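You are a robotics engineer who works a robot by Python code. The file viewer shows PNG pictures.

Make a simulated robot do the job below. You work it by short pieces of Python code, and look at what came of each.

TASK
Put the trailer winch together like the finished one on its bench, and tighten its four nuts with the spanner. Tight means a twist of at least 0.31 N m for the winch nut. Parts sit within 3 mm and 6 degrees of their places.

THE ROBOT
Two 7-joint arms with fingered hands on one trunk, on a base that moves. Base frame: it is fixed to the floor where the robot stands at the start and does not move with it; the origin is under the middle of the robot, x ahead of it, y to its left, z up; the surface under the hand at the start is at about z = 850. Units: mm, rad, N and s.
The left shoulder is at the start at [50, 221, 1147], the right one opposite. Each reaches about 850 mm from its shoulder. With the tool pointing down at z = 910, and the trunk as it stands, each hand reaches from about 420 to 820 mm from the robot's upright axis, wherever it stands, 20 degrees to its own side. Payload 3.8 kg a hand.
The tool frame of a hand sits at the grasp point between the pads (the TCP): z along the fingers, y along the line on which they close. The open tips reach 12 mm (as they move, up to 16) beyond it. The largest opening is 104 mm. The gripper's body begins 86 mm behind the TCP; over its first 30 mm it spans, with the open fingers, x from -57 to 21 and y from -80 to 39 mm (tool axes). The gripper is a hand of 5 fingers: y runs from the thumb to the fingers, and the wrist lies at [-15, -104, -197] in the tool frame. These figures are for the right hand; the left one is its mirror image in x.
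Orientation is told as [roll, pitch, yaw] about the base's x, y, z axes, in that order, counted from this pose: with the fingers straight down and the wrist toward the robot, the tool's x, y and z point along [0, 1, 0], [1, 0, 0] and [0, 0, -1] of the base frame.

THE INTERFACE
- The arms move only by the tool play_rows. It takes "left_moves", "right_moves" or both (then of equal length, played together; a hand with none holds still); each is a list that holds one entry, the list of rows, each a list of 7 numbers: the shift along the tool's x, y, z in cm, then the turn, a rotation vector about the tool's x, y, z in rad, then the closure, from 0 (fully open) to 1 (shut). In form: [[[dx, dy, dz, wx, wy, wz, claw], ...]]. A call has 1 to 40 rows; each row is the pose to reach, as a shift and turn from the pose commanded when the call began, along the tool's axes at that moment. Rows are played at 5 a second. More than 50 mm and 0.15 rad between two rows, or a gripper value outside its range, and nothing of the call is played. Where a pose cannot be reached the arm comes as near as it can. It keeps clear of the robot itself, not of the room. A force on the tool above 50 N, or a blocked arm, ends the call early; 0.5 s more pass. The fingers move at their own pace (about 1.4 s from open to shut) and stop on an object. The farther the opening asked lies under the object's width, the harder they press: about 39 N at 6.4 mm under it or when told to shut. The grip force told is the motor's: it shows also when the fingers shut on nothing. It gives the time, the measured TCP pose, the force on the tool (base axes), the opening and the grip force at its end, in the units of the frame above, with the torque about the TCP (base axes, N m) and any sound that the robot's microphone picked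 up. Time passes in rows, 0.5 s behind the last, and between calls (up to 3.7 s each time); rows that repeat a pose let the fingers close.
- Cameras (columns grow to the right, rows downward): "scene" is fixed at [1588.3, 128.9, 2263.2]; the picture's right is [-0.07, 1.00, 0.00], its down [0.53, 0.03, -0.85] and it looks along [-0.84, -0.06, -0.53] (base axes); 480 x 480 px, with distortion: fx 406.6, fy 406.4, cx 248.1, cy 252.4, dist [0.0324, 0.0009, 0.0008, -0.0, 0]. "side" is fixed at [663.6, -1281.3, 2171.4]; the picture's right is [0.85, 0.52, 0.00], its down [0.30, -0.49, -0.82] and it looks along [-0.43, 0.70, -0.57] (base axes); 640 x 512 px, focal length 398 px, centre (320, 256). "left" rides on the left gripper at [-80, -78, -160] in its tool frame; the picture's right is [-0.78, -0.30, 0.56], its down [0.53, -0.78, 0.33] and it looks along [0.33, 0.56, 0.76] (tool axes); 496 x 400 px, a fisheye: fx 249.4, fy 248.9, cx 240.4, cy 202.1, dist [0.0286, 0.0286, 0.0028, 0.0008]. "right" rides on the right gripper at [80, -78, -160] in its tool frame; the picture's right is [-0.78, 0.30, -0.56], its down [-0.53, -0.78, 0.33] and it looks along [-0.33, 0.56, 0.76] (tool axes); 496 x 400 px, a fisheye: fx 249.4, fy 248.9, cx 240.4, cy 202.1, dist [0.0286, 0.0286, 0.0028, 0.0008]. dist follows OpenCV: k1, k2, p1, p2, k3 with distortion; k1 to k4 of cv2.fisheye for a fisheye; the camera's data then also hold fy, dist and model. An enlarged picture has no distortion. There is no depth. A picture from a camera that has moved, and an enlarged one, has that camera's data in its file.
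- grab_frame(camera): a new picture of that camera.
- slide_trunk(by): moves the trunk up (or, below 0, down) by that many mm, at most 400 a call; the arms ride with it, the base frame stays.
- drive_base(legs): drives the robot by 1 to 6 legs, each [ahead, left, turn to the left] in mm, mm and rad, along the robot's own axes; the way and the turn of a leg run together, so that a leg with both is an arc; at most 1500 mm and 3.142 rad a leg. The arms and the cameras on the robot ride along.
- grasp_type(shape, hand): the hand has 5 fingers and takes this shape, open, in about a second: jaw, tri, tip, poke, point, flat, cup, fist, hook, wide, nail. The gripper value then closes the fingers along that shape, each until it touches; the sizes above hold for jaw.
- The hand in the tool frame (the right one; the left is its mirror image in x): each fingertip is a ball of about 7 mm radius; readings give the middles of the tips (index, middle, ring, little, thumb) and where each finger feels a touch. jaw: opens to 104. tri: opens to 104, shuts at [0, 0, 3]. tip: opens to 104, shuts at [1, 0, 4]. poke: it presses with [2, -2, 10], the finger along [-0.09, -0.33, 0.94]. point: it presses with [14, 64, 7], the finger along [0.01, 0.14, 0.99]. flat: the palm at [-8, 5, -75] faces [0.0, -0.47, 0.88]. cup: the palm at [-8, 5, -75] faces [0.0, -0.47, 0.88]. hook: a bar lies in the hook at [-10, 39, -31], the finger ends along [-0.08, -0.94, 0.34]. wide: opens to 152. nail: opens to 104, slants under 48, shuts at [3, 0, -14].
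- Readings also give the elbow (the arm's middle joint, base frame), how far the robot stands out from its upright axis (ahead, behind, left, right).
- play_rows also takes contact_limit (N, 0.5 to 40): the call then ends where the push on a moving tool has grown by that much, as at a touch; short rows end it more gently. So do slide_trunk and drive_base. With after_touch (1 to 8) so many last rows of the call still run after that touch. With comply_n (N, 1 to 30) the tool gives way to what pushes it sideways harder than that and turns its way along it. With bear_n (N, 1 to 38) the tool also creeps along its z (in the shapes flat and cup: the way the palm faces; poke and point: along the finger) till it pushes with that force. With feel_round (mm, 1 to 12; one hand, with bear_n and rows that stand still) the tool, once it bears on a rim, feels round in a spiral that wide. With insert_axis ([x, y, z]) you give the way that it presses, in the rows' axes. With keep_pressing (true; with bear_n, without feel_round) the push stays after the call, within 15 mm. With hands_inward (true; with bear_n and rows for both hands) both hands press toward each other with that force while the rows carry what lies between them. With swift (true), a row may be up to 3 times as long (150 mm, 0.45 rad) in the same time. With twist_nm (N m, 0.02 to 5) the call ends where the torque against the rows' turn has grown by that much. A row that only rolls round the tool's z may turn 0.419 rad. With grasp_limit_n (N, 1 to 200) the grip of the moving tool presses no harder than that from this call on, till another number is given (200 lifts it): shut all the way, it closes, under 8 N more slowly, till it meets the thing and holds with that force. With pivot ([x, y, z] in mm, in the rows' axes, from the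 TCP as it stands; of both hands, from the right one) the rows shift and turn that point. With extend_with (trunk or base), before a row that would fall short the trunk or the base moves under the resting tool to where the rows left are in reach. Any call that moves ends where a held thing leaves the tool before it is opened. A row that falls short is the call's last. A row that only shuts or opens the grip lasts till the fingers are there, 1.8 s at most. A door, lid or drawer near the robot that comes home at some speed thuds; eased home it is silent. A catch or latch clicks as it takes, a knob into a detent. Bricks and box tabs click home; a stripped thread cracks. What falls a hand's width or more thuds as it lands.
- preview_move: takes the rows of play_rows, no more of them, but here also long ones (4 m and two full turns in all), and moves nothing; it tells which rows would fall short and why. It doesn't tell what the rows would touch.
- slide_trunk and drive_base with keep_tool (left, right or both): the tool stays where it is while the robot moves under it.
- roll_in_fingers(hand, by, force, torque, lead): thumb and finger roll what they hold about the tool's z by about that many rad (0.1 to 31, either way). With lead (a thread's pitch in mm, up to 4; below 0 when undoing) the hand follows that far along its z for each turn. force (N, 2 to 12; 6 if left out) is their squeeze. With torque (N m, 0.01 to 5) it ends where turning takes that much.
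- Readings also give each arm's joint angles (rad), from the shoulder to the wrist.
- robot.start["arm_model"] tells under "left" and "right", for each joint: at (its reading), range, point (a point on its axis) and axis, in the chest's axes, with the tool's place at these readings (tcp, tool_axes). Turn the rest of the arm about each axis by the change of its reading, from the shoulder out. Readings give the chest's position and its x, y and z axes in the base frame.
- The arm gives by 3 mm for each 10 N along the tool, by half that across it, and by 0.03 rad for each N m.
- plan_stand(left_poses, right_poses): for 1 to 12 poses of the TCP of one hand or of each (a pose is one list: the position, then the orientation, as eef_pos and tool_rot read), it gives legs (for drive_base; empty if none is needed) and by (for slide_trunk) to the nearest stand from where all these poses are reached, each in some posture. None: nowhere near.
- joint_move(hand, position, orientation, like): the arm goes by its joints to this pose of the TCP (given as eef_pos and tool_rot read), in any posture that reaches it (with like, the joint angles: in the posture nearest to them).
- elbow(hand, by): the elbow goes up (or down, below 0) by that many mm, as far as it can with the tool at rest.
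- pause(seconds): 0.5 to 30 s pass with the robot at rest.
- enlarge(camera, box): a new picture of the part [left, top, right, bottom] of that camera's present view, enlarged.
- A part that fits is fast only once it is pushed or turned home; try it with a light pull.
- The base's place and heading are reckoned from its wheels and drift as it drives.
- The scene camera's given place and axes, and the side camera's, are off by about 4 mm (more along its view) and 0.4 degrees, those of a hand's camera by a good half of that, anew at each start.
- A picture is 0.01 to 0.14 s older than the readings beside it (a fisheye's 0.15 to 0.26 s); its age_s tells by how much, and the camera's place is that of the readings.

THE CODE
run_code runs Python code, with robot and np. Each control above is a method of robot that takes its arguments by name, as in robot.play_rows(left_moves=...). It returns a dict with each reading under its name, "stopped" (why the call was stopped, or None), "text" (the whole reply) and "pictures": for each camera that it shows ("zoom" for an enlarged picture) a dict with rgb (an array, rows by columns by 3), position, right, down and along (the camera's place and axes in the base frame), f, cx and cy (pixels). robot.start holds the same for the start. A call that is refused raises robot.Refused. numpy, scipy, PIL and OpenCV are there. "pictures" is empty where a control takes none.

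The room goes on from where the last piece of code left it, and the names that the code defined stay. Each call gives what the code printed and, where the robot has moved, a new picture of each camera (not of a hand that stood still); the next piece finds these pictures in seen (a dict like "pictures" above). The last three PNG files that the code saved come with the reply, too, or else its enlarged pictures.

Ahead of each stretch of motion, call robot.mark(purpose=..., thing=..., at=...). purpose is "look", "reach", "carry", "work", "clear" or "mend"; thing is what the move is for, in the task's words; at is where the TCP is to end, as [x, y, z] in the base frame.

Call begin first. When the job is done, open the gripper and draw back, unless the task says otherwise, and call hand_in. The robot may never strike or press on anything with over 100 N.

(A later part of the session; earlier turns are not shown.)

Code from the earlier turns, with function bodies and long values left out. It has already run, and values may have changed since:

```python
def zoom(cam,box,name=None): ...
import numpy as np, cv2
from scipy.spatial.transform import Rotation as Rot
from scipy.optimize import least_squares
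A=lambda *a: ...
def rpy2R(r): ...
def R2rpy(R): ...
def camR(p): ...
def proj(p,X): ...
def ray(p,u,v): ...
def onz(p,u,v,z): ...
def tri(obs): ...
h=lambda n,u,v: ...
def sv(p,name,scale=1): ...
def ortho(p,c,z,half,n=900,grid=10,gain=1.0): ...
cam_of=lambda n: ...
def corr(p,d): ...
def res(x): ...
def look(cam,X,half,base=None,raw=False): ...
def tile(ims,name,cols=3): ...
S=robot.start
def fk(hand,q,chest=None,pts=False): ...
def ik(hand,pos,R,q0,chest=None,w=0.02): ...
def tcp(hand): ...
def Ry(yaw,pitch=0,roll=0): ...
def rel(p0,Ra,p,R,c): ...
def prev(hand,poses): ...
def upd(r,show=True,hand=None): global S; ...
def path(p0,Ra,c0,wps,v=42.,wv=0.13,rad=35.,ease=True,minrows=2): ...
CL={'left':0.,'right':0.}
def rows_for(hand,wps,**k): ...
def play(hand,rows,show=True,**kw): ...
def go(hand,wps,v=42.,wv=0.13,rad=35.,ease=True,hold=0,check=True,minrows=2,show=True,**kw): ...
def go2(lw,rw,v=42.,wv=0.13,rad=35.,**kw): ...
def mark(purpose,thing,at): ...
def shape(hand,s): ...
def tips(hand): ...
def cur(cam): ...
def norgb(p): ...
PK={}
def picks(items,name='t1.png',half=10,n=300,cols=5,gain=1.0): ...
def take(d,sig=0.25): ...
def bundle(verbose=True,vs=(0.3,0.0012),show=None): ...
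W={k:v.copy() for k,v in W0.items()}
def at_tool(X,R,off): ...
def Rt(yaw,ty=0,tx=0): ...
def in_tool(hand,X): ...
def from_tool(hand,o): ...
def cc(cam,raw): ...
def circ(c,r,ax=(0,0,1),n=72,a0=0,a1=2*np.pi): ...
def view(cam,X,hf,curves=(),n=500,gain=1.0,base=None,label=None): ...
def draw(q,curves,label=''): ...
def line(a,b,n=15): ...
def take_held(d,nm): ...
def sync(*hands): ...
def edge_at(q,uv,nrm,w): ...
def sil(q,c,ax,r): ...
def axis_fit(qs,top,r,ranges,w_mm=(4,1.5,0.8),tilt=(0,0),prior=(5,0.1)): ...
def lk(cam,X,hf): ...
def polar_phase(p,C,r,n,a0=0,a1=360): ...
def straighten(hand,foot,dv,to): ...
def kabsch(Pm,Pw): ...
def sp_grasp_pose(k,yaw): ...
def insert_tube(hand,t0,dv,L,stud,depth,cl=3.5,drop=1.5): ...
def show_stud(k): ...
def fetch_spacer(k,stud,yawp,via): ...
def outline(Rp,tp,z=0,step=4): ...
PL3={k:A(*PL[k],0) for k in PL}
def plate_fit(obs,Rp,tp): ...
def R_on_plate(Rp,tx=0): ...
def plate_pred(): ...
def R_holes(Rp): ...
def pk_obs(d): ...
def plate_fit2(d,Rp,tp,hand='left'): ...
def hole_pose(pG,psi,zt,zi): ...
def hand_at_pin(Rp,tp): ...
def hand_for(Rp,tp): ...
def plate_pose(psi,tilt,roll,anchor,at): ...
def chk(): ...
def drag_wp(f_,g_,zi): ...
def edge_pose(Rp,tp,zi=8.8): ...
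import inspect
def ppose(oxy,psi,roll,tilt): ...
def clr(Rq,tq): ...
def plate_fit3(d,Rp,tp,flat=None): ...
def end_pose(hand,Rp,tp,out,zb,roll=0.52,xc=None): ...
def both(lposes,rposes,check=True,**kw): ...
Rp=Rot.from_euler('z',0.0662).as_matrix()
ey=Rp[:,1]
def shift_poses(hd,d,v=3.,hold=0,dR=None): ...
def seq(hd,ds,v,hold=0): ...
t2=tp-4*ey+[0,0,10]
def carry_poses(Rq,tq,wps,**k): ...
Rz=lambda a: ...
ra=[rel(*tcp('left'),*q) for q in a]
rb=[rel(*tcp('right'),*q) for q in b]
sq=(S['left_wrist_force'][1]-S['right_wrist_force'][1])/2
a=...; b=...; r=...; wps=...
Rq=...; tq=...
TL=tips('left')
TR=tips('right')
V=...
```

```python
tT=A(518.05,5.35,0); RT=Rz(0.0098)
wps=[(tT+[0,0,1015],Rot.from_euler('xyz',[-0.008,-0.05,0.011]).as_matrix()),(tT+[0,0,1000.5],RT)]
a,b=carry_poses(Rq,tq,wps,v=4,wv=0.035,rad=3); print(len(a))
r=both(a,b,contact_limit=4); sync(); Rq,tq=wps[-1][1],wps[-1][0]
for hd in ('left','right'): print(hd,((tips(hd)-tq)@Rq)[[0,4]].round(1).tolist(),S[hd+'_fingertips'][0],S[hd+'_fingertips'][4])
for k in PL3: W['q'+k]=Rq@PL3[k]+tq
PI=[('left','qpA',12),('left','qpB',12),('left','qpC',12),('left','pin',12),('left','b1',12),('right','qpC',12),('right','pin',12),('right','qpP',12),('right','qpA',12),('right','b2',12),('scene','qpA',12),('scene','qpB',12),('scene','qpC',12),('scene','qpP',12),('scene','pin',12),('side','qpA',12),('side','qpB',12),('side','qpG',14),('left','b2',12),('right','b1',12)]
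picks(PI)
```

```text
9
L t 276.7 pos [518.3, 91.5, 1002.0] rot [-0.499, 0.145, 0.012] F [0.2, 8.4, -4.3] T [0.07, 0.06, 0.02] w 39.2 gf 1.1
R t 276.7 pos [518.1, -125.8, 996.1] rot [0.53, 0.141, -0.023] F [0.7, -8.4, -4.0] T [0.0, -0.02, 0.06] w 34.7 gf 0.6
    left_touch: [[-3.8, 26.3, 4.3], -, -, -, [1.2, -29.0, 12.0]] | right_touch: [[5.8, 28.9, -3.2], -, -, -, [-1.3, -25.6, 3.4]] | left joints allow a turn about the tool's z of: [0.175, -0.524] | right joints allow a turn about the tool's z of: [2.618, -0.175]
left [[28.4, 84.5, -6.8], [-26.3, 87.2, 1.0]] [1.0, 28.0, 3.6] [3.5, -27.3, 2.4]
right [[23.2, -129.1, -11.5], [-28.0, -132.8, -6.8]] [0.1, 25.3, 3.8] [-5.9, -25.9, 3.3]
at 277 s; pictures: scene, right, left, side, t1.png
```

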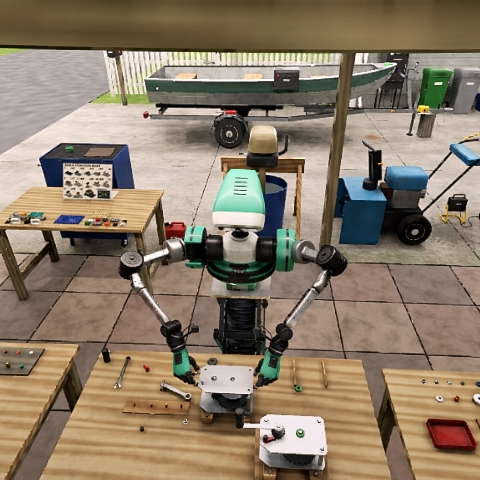

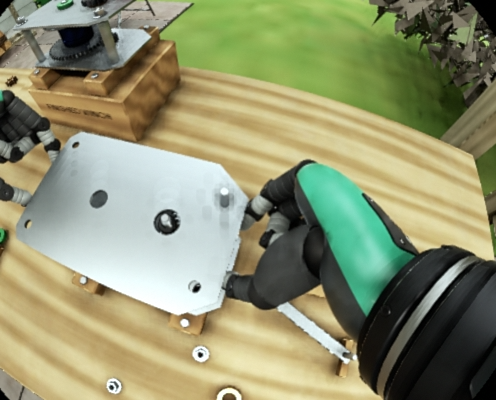

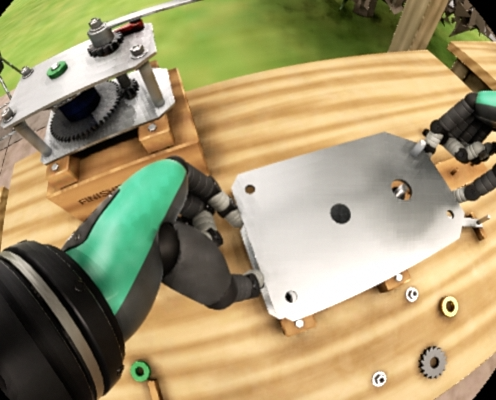

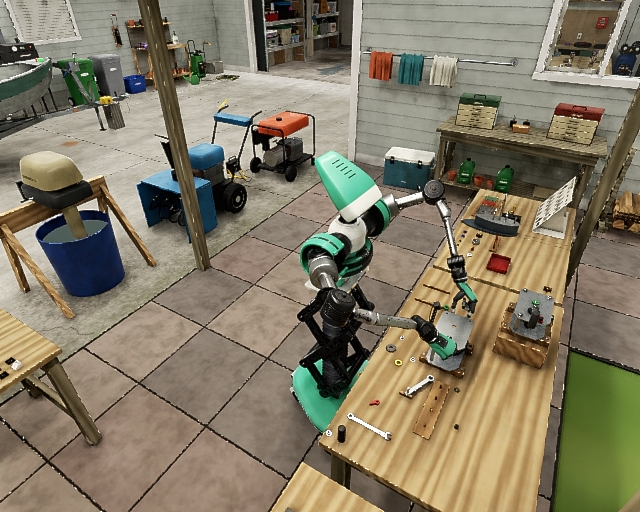

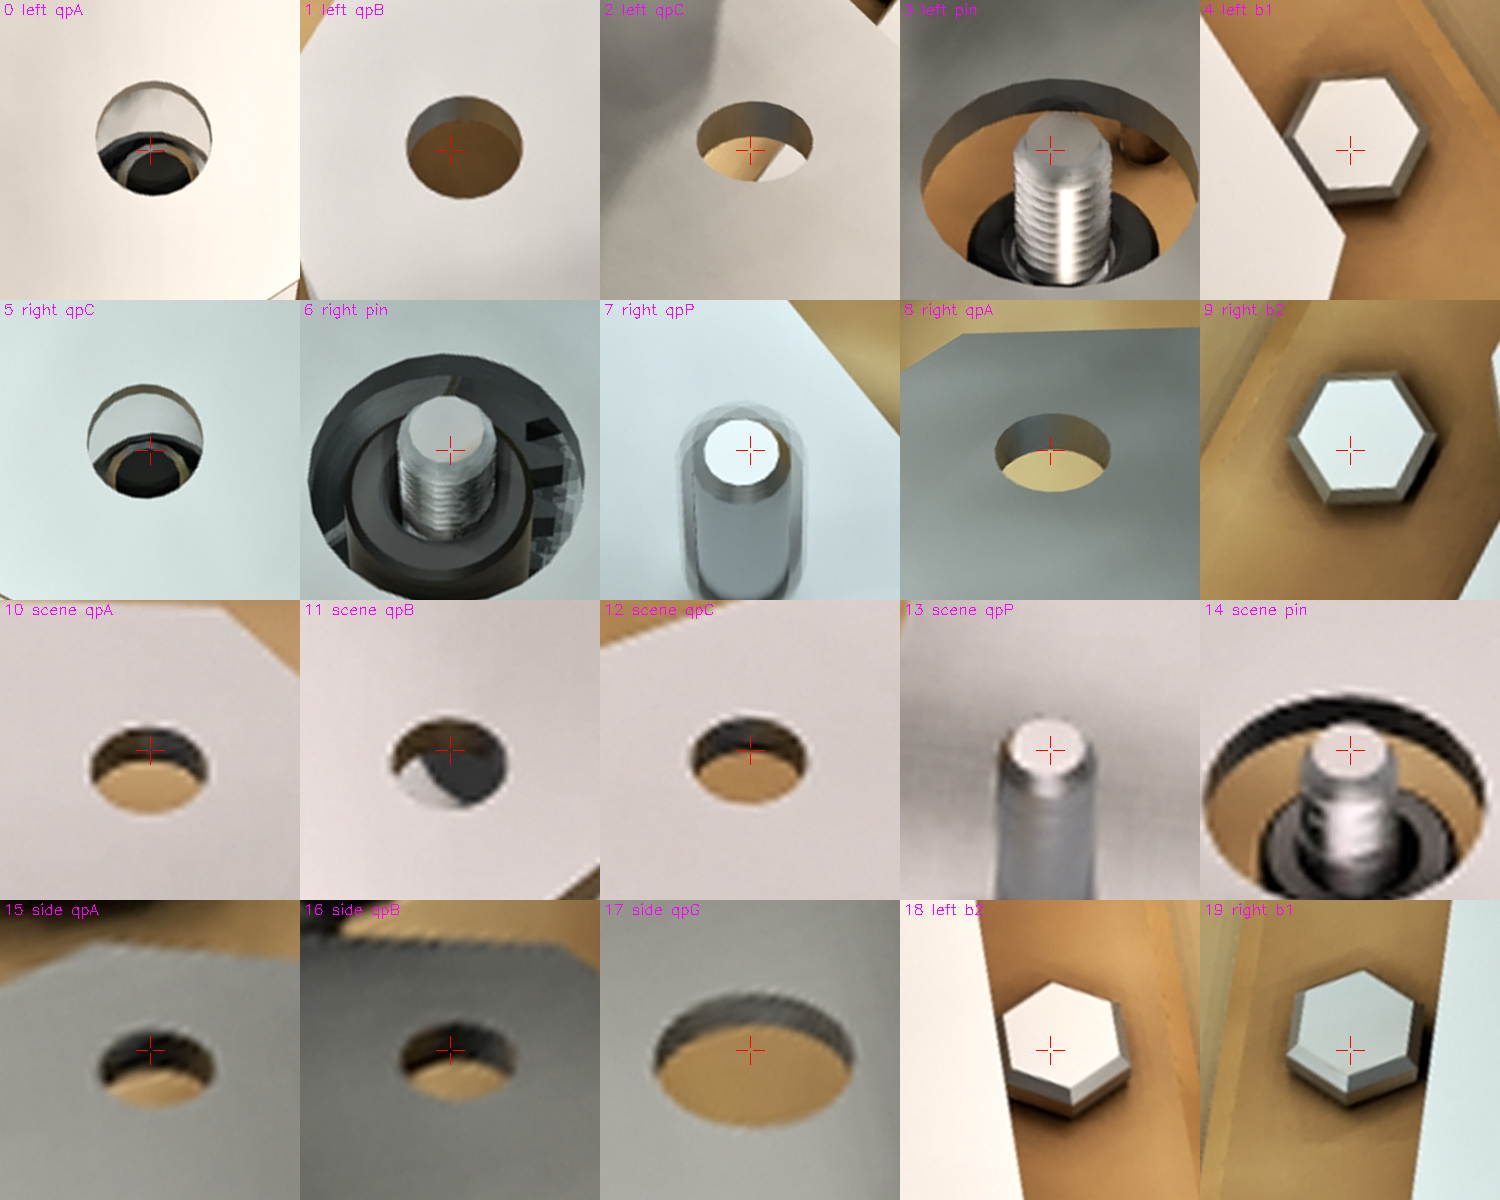

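```python
Rq,tq=plate_fit3({0:(154,138.5),1:(464.5,147.5),2:(754.5,141.5),3:(1063,139),4:(1357,134),5:(145,441),6:(447,429),7:(742,452),8:(1053,452.5),9:(1362,434),10:(149,769),11:(449,763),12:(749,760),13:(1048,745),14:(1349,750),15:(156,1068),16:(459,1061),17:(755,1059),18:(1060,1035),19:(1356,1022)},Rq,tq)
for a_,b_ in (('pA','sNL'),('pB','sFL'),('pC','sNR'),('pG','axle'),('pY','pin')): print(a_,Rq@PL3[a_]+tq-W[b_])
# best seat from the three studs
Sx=np.array([W[k][:2] for k in ('sNL','sFL','sNR')]); Px=np.array([PL3[k][:2] for k in ('pA','pB','pC')])
s=least_squares(lambda x:((Px@Rz(x[2])[:2,:2].T+x[:2])-Sx).ravel(),[518,5,0.01]); print(s.x,s.fun)
tT=A(s.x[0],s.x[1],0); RT=Rz(s.x[2])
wps=[(tT+[0,0,995],RT),(tT+[0,0,980],RT)]
a,b=carry_poses(Rq,tq,wps,v=4,wv=0.035,rad=3); print(len(a))
r=both(a,b,contact_limit=4); sync(); Rq,tq=wps[-1][1],wps[-1][0]
for hd in ('left','right'): print(hd,((tips(hd)-tq)@Rq)[[0,4]].round(1).tolist(),S[hd+'_fingertips'][0],S[hd+'_fingertips'][4])
for k in PL3: W['q'+k]=Rq@PL3[k]+tq
PI=[('left','qpA',10),('left','qpB',10),('left','qpC',10),('left','pin',10),('left','qpG',13),('right','qpC',10),('right','pin',10),('right','qpP',10),('right','qpA',10),('right','qpG',13),('scene','qpA',10),('scene','qpB',10),('scene','qpC',10),('scene','qpP',10),('scene','pin',10),('side','qpA',10),('side','qpB',10),('side','qpG',13),('left','b2',10),('right','b2',10)]
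picks(PI)
```

```text
left view [-1.01  0.58  1.06] [-2.75 -0.55 -0.21]
right view [ 0.04 -0.52  0.17] [ 4.03 -4.76  2.22]
plate [518.45   5.05 999.46] [-0.0059, -0.0144, 0.0078] res(sigma) [0.4 0.3 1.2 1.3 0.6 0.8 5.  1.5 1.2 1.1 0.7 0.9 0.4 0.6 0.2 0.9 0.6 0.4 0.1 1.4]
pA [ 0.35 -0.22 24.51]
pB [ 0.29 -0.39 26.14]
pC [ 0.09 -0.42 25.89]
pG [ 0.37 -0.41 25.68]
pY [ 0.23 -0.33 -5.88]
[518.22   5.41   0.01] [ 0.03  0.09 -0.02  0.03 -0.01 -0.11]
7
L t 278.4 pos [518.8, 90.8, 981.7] rot [-0.497, 0.159, 0.01] F [1.2, 7.5, -3.8] T [0.06, 0.06, 0.06] w 39.5 gf 1.0
R t 278.4 pos [518.9, -125.5, 975.2] rot [0.533, 0.156, -0.017] F [0.0, -8.1, -3.0] T [0.0, -0.04, 0.07] w 34.7 gf 0.8
    left_touch: [[-3.1, 27.4, 4.9], -, -, -, [0.2, -29.4, 11.3]] | right_touch: [[5.0, 28.8, -2.5], -, -, -, [-0.1, -26.6, 2.7]] | left joints allow a turn about the tool's z of: [0.175, -0.349] | right joints allow a turn about the tool's z of: [2.443, -0.175]
left [[28.7, 84.7, -5.8], [-25.9, 87.4, 2.7]] [1.0, 28.0, 3.6] [3.5, -27.3, 2.4]
right [[23.6, -128.6, -12.1], [-28.0, -133.1, -7.0]] [0.6, 25.8, 3.7] [-5.9, -25.9, 3.3]
at 278 s; pictures: scene, right, left, side, t1.png
```

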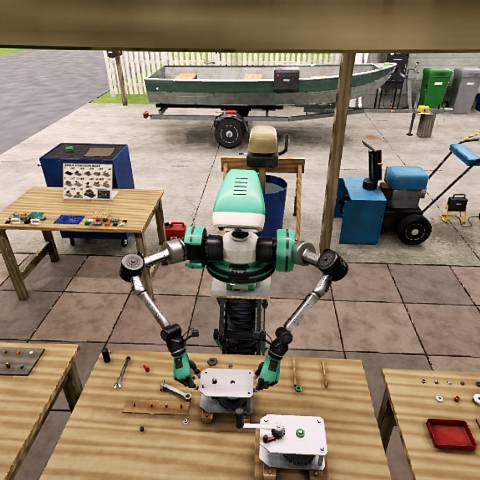

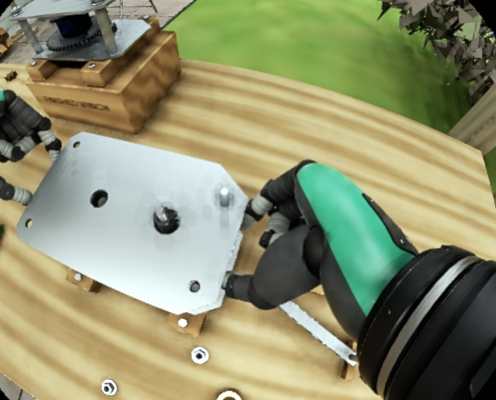

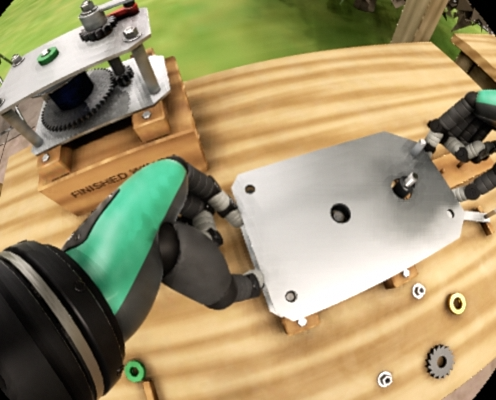

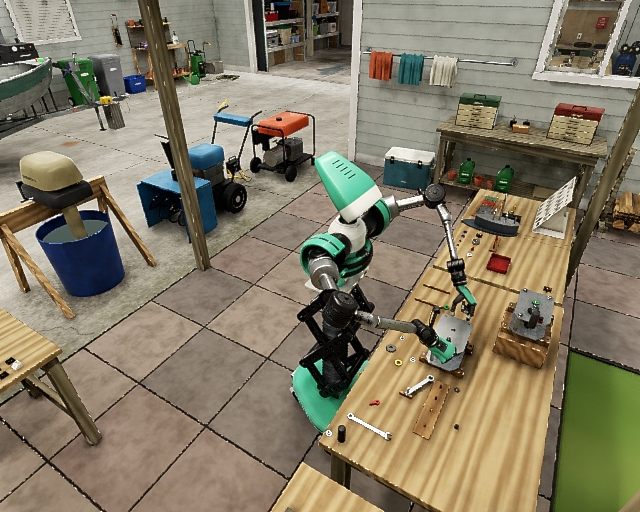

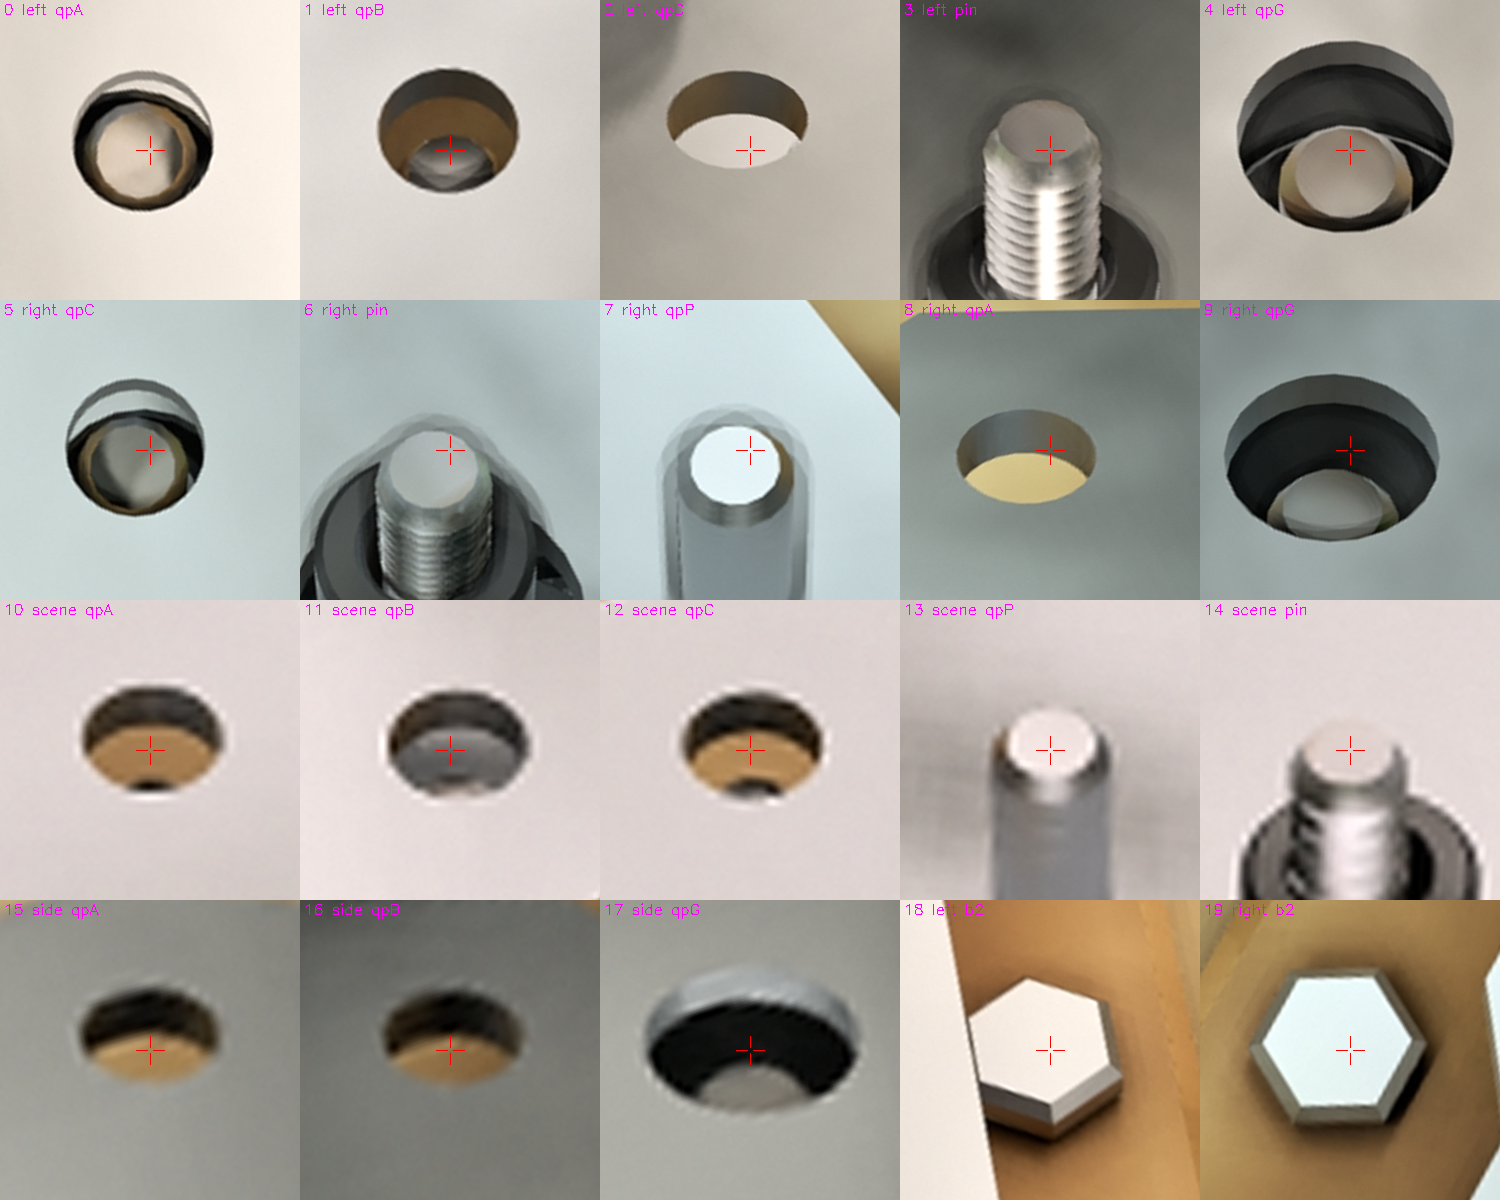

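```python
a,b=carry_poses(Rq,tq,[(tq+[0,0,-21.5],Rq)],v=3.2)
r=both(a,b,contact_limit=3.5); sync(); tq=tT+[0,0,961.3]
for hd in ('left','right'): print(hd,((tips(hd)-tq)@Rq)[[0,4]].round(1).tolist())
for k in PL3: W['q'+k]=Rq@PL3[k]+tq
V=[view(c,W['q'+k]+[0,0,4],16,[circ(W['q'+k],4.6),A([W[s_]])],n=360) for c,k,s_ in [('left','pA','sNL'),('left','pB','sFL'),('right','pC','sNR'),('scene','pA','sNL'),('scene','pB','sFL'),('scene','pC','sNR'),('side','pA','sNL'),('side','pB','sFL')]]
tile([v[0] for v in V],'t1.png',4)
```

```text
L t 281.1 pos [518.4, 93.4, 962.2] rot [-0.495, 0.157, 0.013] F [1.0, 3.3, -0.4] T [0.01, -0.04, -0.04] w 39.9 gf 1.2
R t 281.1 pos [518.3, -125.5, 954.6] rot [0.533, 0.154, -0.017] F [-0.3, -3.8, -0.4] T [0.01, -0.05, 0.08] w 35.2 gf 0.6
STOPPED: stopped in row 9 (left hand): the force on the tool changed by as much as was asked; the commanded pose now lies on the row's line, as far along as the tool got
    left_touch: [[-5.5, 26.8, 3.3], -, -, -, [-2.0, -28.8, 9.1]] | right_touch: [[7.2, 29.0, -4.2], -, -, -, [0.6, -26.9, 3.2]] | left joints allow a turn about the tool's z of: [0.175, 0.0] | right joints allow a turn about the tool's z of: [2.443, -0.175] | stopped in row 9 (left hand): the force on the tool changed by as much as was asked; the commanded pose now lies on the row's line, as far along as the tool got
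left [[27.2, 85.8, -6.9], [-26.4, 86.9, 1.7]]
right [[22.4, -129.7, -13.4], [-28.2, -134.0, -6.9]]
at 281 s; pictures: scene, right, left, side, t1.png
```

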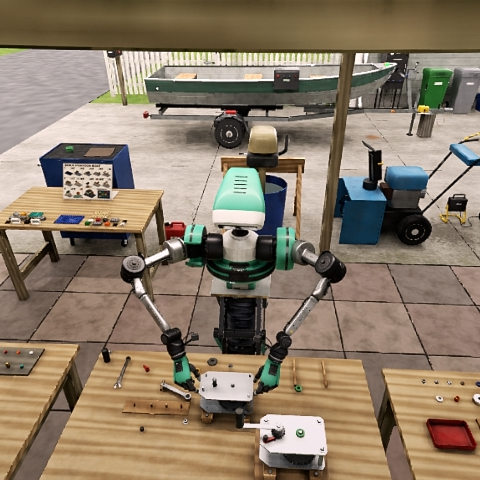

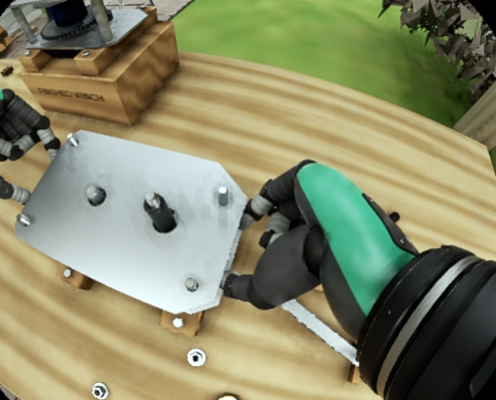

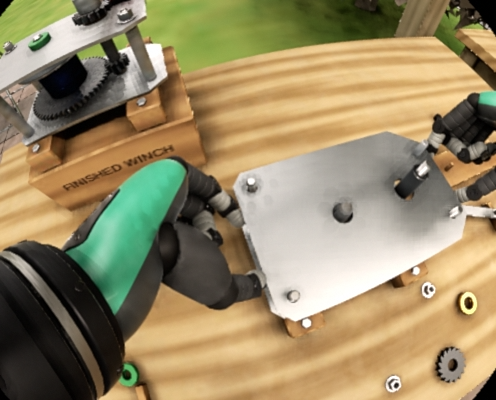

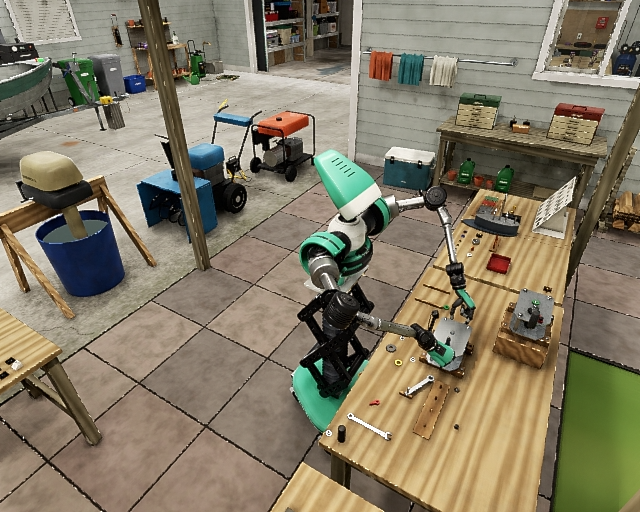

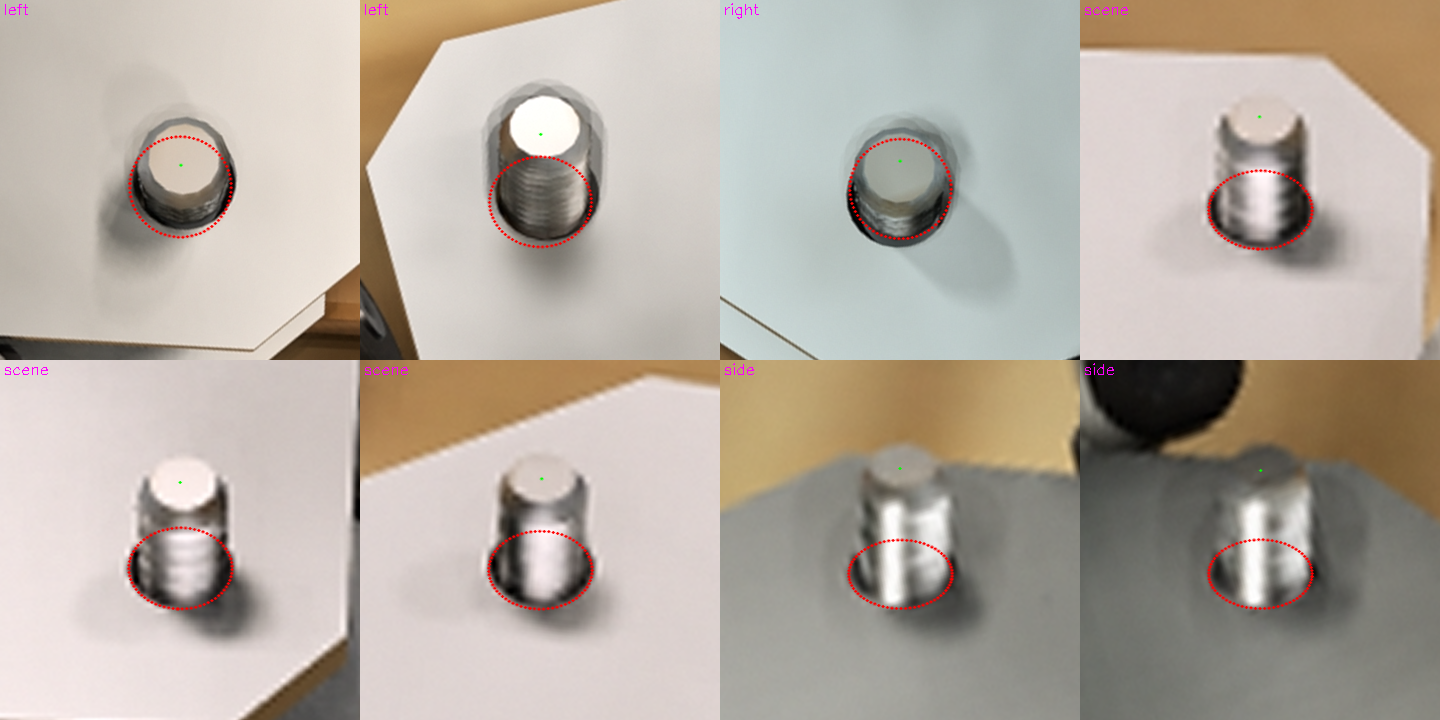

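```python
open('geo.py','a').write('\n'+'\n'.join(inspect.getsource(f) for f in (plate_fit3,both,shift_poses,carry_poses)))
print({k:W[k].round(1).tolist() for k in W if k[0]!='q'})
X=W['Fpin']+[0,-15,-20]
V=[view(c,X,h,[],n=620,gain=1.3) for c,h in [('left',70),('scene',70),('side',70)]]
tile([v[0] for v in V],'t1.png',3)
ims=[]
for c,k,h in [('left','gbush',22),('scene','gbush',22),('side','gbush',22),('left','Faxle',22),('scene','Faxle',22),('left','ybush',24),('scene','ybush',24),('side','ybush',24),('left','ratchet',30),('scene','ratchet',30)]:
    ims.append(view(c,W[k],h,[A([W[k]])],n=380,gain=1.3)[0])
tile(ims,'t2.png',5)
```

```text
{'axle': [518.1, 5.5, 973.8], 'sFL': [565.5, 70.9, 973.6], 'sNL': [469.4, 70.0, 973.9], 'pin': [518.8, -65.3, 1005.8], 'sNR': [477.2, -105.0, 973.6], 'drum': [619.5, -27.5, 894.8], 'washer': [288.9, -41.3, 858.2], 'nutA': [321.2, -24.4, 860.3], 'nutB': [406.3, -117.6, 859.6], 'nutC': [607.7, -171.5, 860.1], 'nutD': [270.7, -587.7, 859.8], 'ratchet': [303.0, -107.5, 858.5], 'ybush': [361.6, -168.3, 858.3], 'crank': [502.8, -181.7, 868.4], 'crankpin': [450.4, -294.0, 895.9], 'sp1': [550.2, -199.4, 929.5], 'sp2': [550.6, -259.3, 929.6], 'sp3': [551.1, -319.2, 929.7], 'pinion': [356.3, -334.1, 951.6], 'pawl': [365.7, -387.0, 862.3], 'grip': [319.4, -583.8, 919.0], 'ring': [306.7, -491.8, 858.8], 'cap': [649.4, -330.1, 859.5], 'flange': [541.7, 253.8, 863.2], 'gbush': [430.5, 272.6, 861.4], 'pA': [311.4, 463.2, 871.4], 'pB': [375.3, 533.7, 857.0], 'pC': [445.0, 350.2, 870.1], 'pG': [391.4, 455.0, 863.8], 'pY': [444.0, 407.3, 864.0], 'pP': [495.8, 405.0, 879.6], 'gear': [610.4, 500.3, 868.0], 'b1': [438.7, 54.7, 883.6], 'b2': [440.1, -90.3, 883.8], 'b3': [598.4, -88.9, 883.2], 'b4': [596.9, 56.0, 883.2], 'sNLb': [469.7, 70.0, 884.0], 'sFLb':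 [565.7, 71.0, 884.2], 'pinb': [519.0, -65.9, 883.7], 'sNRb': [477.3, -105.3, 883.5], 'Faxle': [775.8, 248.4, 1073.1], 'Fpin': [776.4, 177.5, 1105.1], 'FsNR': [735.0, 138.0, 1074.0], 'Fcap': [806.5, 137.4, 1084.7], 'washer0': [300.9, 22.2, 857.3], 'ti': [324.5, 29.7, 902.8], 'tt': [282.2, 16.5, 904.4], 'ti1': [306.8, -46.1, 874.4], 'tt1': [274.1, -18.6, 875.2], 'held': [516.8, 6.0, 992.9], 'wseat': [518.6, -66.0, 891.6], 'hG': [517.9, 4.5, 996.7], 'gseat': [517.9, 5.0, 909.6], 'hD': [517.9, 4.2, 1025.0], 'pinionb': [356.2, -334.5, 861.7], 'hP': [521.3, -65.3, 1114.3], 'hF': [517.3, 7.3, 993.0]}
at 281 s; pictures: t1.png, t2.png
```

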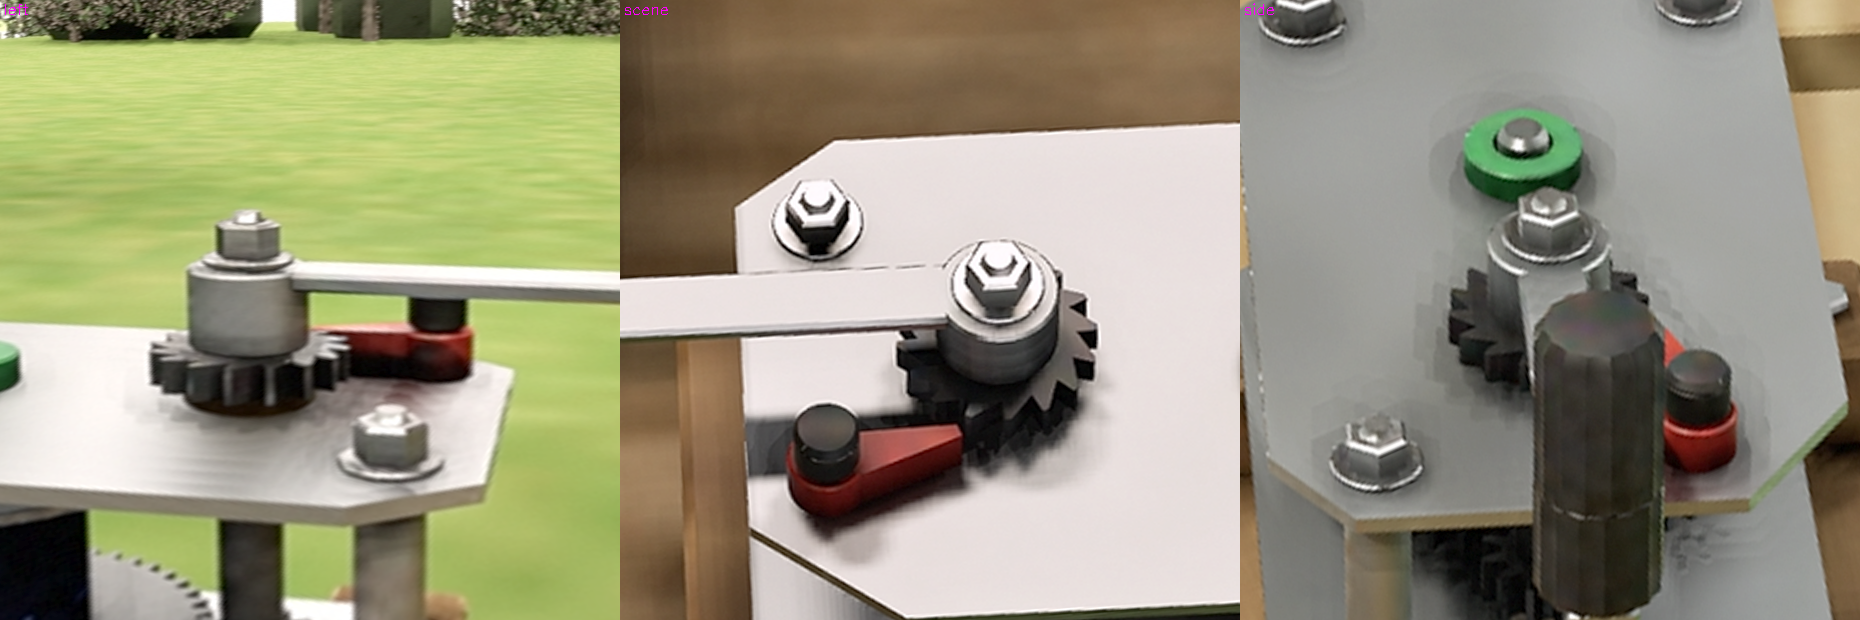

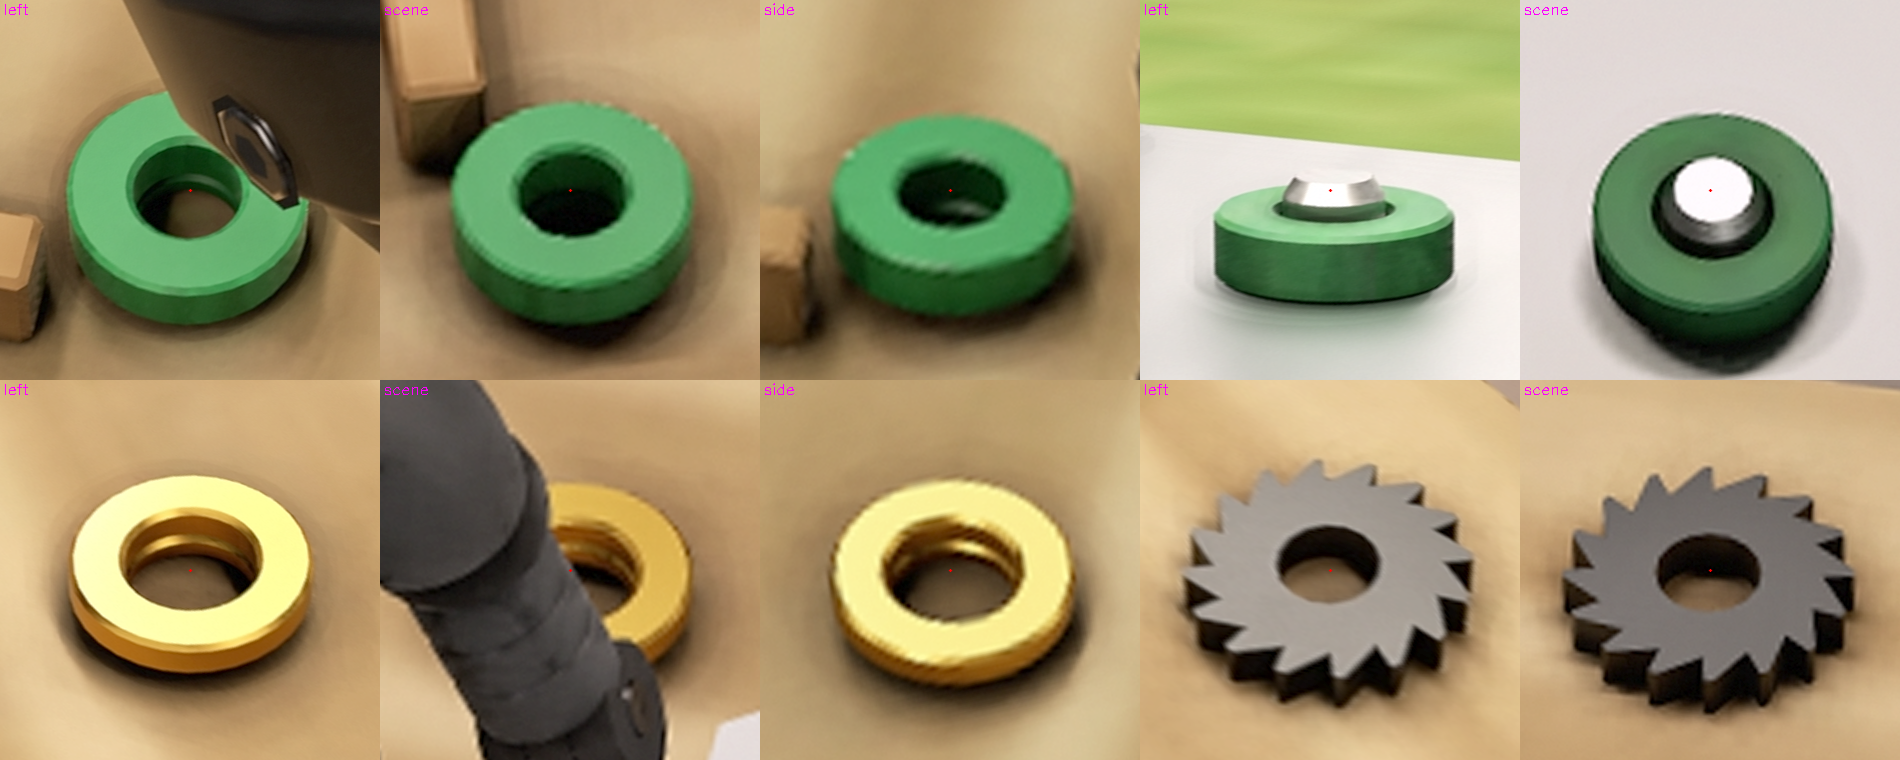

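```python
pl,Rl=tcp('left'); pr,Rr=tcp('right')
gL=at_tool(A(430.5,272.6,0),Ry(-0.2),[-2.2,-0.8,0]); gL[2]=885
gR=at_tool(A(361.6,-168.3,0),Ry(-0.2),[2.2,-0.8,0]); gR[2]=885
mark('clear','cover plate',gL)
la=path(pl,Rl,CL['left'],[(pl+[0,16,-1],Rl,CL['left'])],v=6,ease=False)
ra=path(pr,Rr,CL['right'],[(pr+[0,-18,-1],Rr,CL['right'])],v=6,ease=False)
la+=path(la[-1][0],Rl,CL['left'],[(A(505,150,966),Ry(0,0.12,-0.42),CL['left']),(A(440,262,925),Ry(-0.17,0,-0.05),0.3),(gL,Ry(-0.2),0.2)],v=34,rad=40)
ra+=path(ra[-1][0],Rr,CL['right'],[(A(500,-175,965),Ry(-0.02,0.12,0.45),CL['right']),(A(375,-172,935),Ry(-0.17,0,0.05),0.3),(gR,Ry(-0.2),0.2)],v=34,rad=40)
r=both(la,ra)
mark('reach','green bush',gL-[0,0,40])
shape('left','nail'); shape('right','nail'); sync()
picks([('left','gbush',18),('scene','gbush',18),('side','gbush',18),('left','b1',10),('left','axle',12),('right','ybush',20),('scene','ybush',20),('side','ybush',20),('right','b2',10),('right','ratchet',28)])
```

```text
L t 284.3 pos [432.2, 274.3, 884.7] rot [0.002, -0.004, -0.2] F [-0.2, -0.1, -0.3] T [0.02, 0.0, 0.0] w 83.5 gf 0.1
R t 284.3 pos [361.6, -169.0, 885.7] rot [0.002, -0.005, -0.2] F [0.0, -0.6, 0.4] T [0.01, 0.0, 0.02] w 84.8 gf 0.1
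    left joints allow a turn about the tool's z of: [1.222, -0.873] | right joints allow a turn about the tool's z of: [5.061, -0.175]
left nail [[0.0, 56.1, 2.6], [10.0, -3.8, -47.9], [23.7, -6.7, -55.7], [36.3, -7.8, -62.0], [0.1, -59.2, 2.0]] 96.6
right nail [[0.1, 58.0, 1.6], [-7.8, -4.0, -47.1], [-25.2, -6.5, -54.7], [-37.1, -8.2, -61.6], [0.0, -60.0, 1.0]] 91.5
left axle not in view
at 287 s; pictures: scene, right, left, side, t1.png
```

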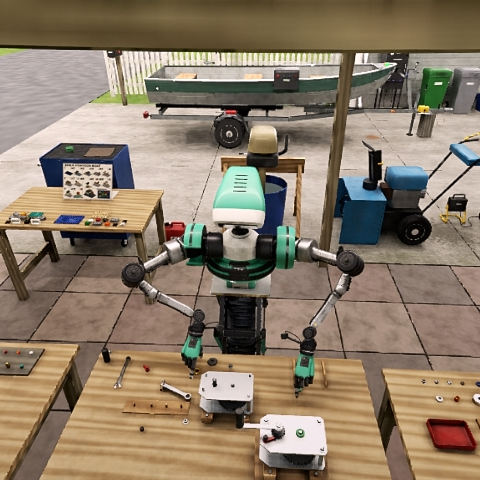

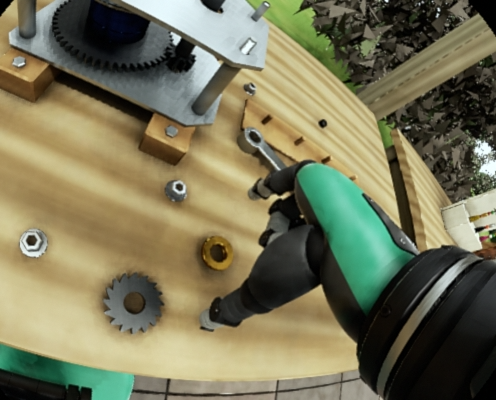

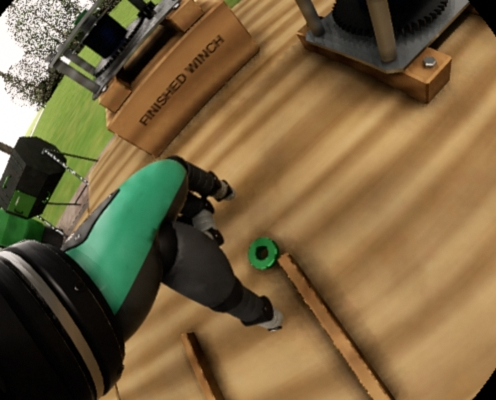

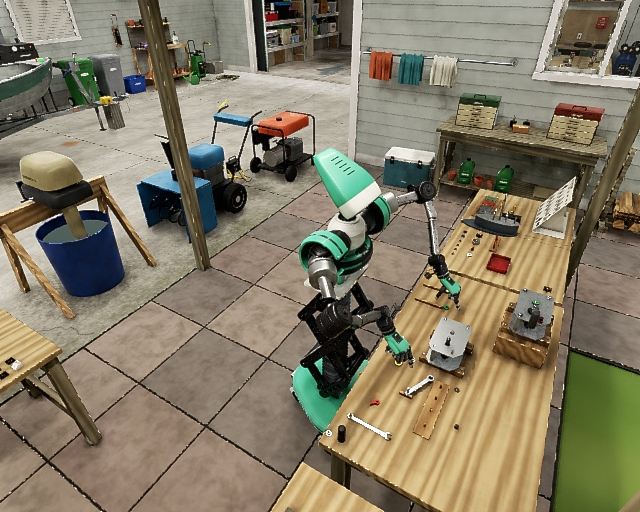

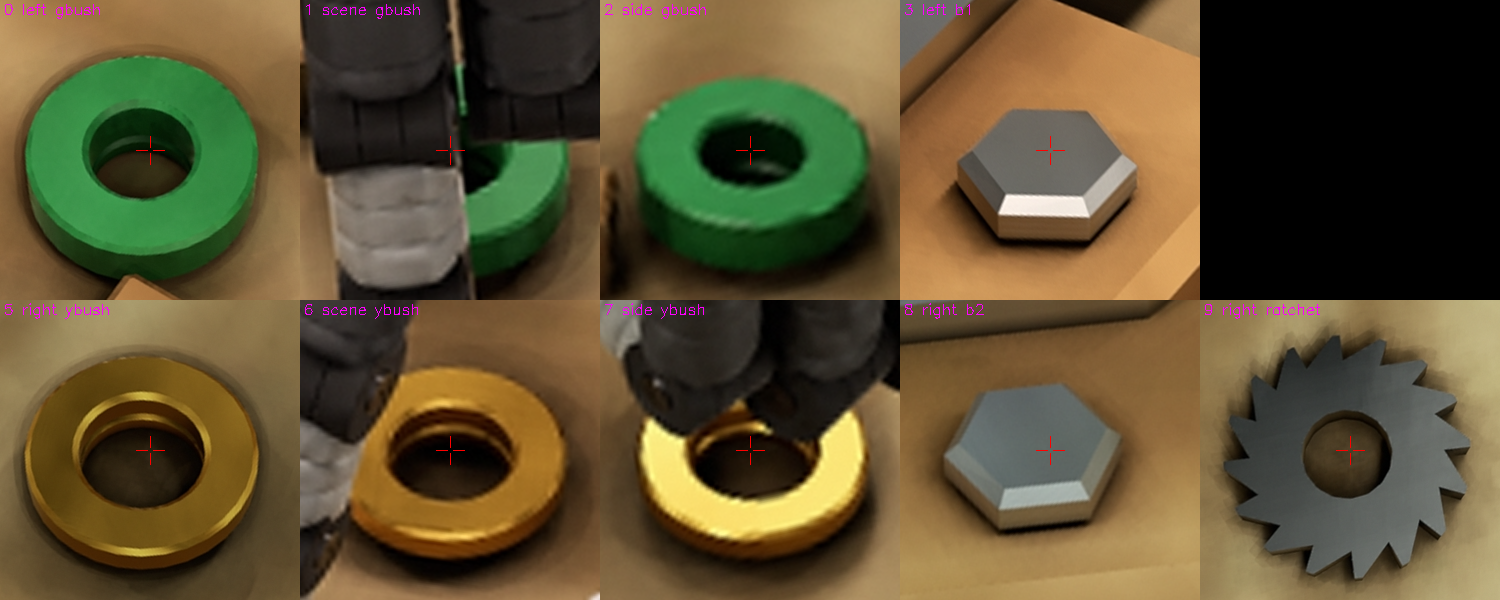

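```python
def pk_point(i,u,v,z):
    cam,k,raw,p,X,a,b,s,n,cols=PK[i]; u-=(i%cols)*n; v-=(i//cols)*n
    Y=X+(u-n/2)*s*a+(v-n/2)*s*b; d=Y-p['position']; return p['position']+d*(z-p['position'][2])/d[2]
G=pk_point(0,142,149,861.7); Yb=pk_point(5,141.5,450,857.7); print(G,Yb)
cG=1-38/104; cY=1-41/104
gL=at_tool(G,Ry(-0.2),[-2.2,-0.8,0]); gR=at_tool(Yb,Ry(-0.2),[2.2,-0.8,0])
def down(hd,g,z,c,R,n=5):
    p,Ra=tcp(hd); g=A(g[0],g[1],z); f=[0.15,0.42,0.72,0.92,1.0]
    return [(p+(g-p)*A(min(1,2*k),min(1,2*k),k),R,c) for k in f]
r=both(down('left',gL,862,cG,Ry(-0.2)),down('right',gR,862,cY,Ry(-0.2))); sync()
for hd in ('left','right'): print(hd,S[hd+'_fingertips'],tips(hd)[[0,4]])
V=[view('left',G,40,[circ(G,14),tips('left')],n=480,gain=1.3),view('side',G,40,[circ(G,14),tips('left')],n=480,gain=1.3),view('right',Yb,40,[circ(Yb,15.5),tips('right')],n=480,gain=1.3),view('side',Yb,40,[circ(Yb,15.5),tips('right')],n=480,gain=1.3)]
tile([v[0] for v in V],'t1.png',4)
```

```text
[429.96 273.39 861.7 ] [ 362.77 -168.03  857.7 ]
L t 291.0 pos [431.2, 273.3, 863.2] rot [-0.003, 0.006, -0.196] F [0.3, 0.2, -1.0] T [0.01, -0.01, 0.04] w 38.1 gf 0.1
R t 291.0 pos [363.4, -170.2, 861.3] rot [-0.001, 0.004, -0.2] F [0.9, 0.5, -0.6] T [0.02, 0.01, 0.0] w 41.5 gf 0.1
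    left joints allow a turn about the tool's z of: [0.175, -0.349] | right joints allow a turn about the tool's z of: [5.585, 0.0]
left [[-2.3, 23.5, -15.3], [10.0, -3.8, -47.9], [25.1, -7.0, -55.9], [35.9, -7.8, -63.1], [-0.9, -24.0, -15.8]] [[453.97 266.86 877.6 ]
 [407.68 277.58 878.32]]
right [[1.8, 27.2, -14.1], [-9.5, -3.9, -47.0], [-25.2, -6.5, -54.7], [-37.1, -8.2, -61.6], [1.0, -27.6, -16.3]] [[ 389.8  -174.3   875.28]
 [ 335.96 -164.13  877.78]]
at 291 s; pictures: scene, right, left, side, t1.png
```

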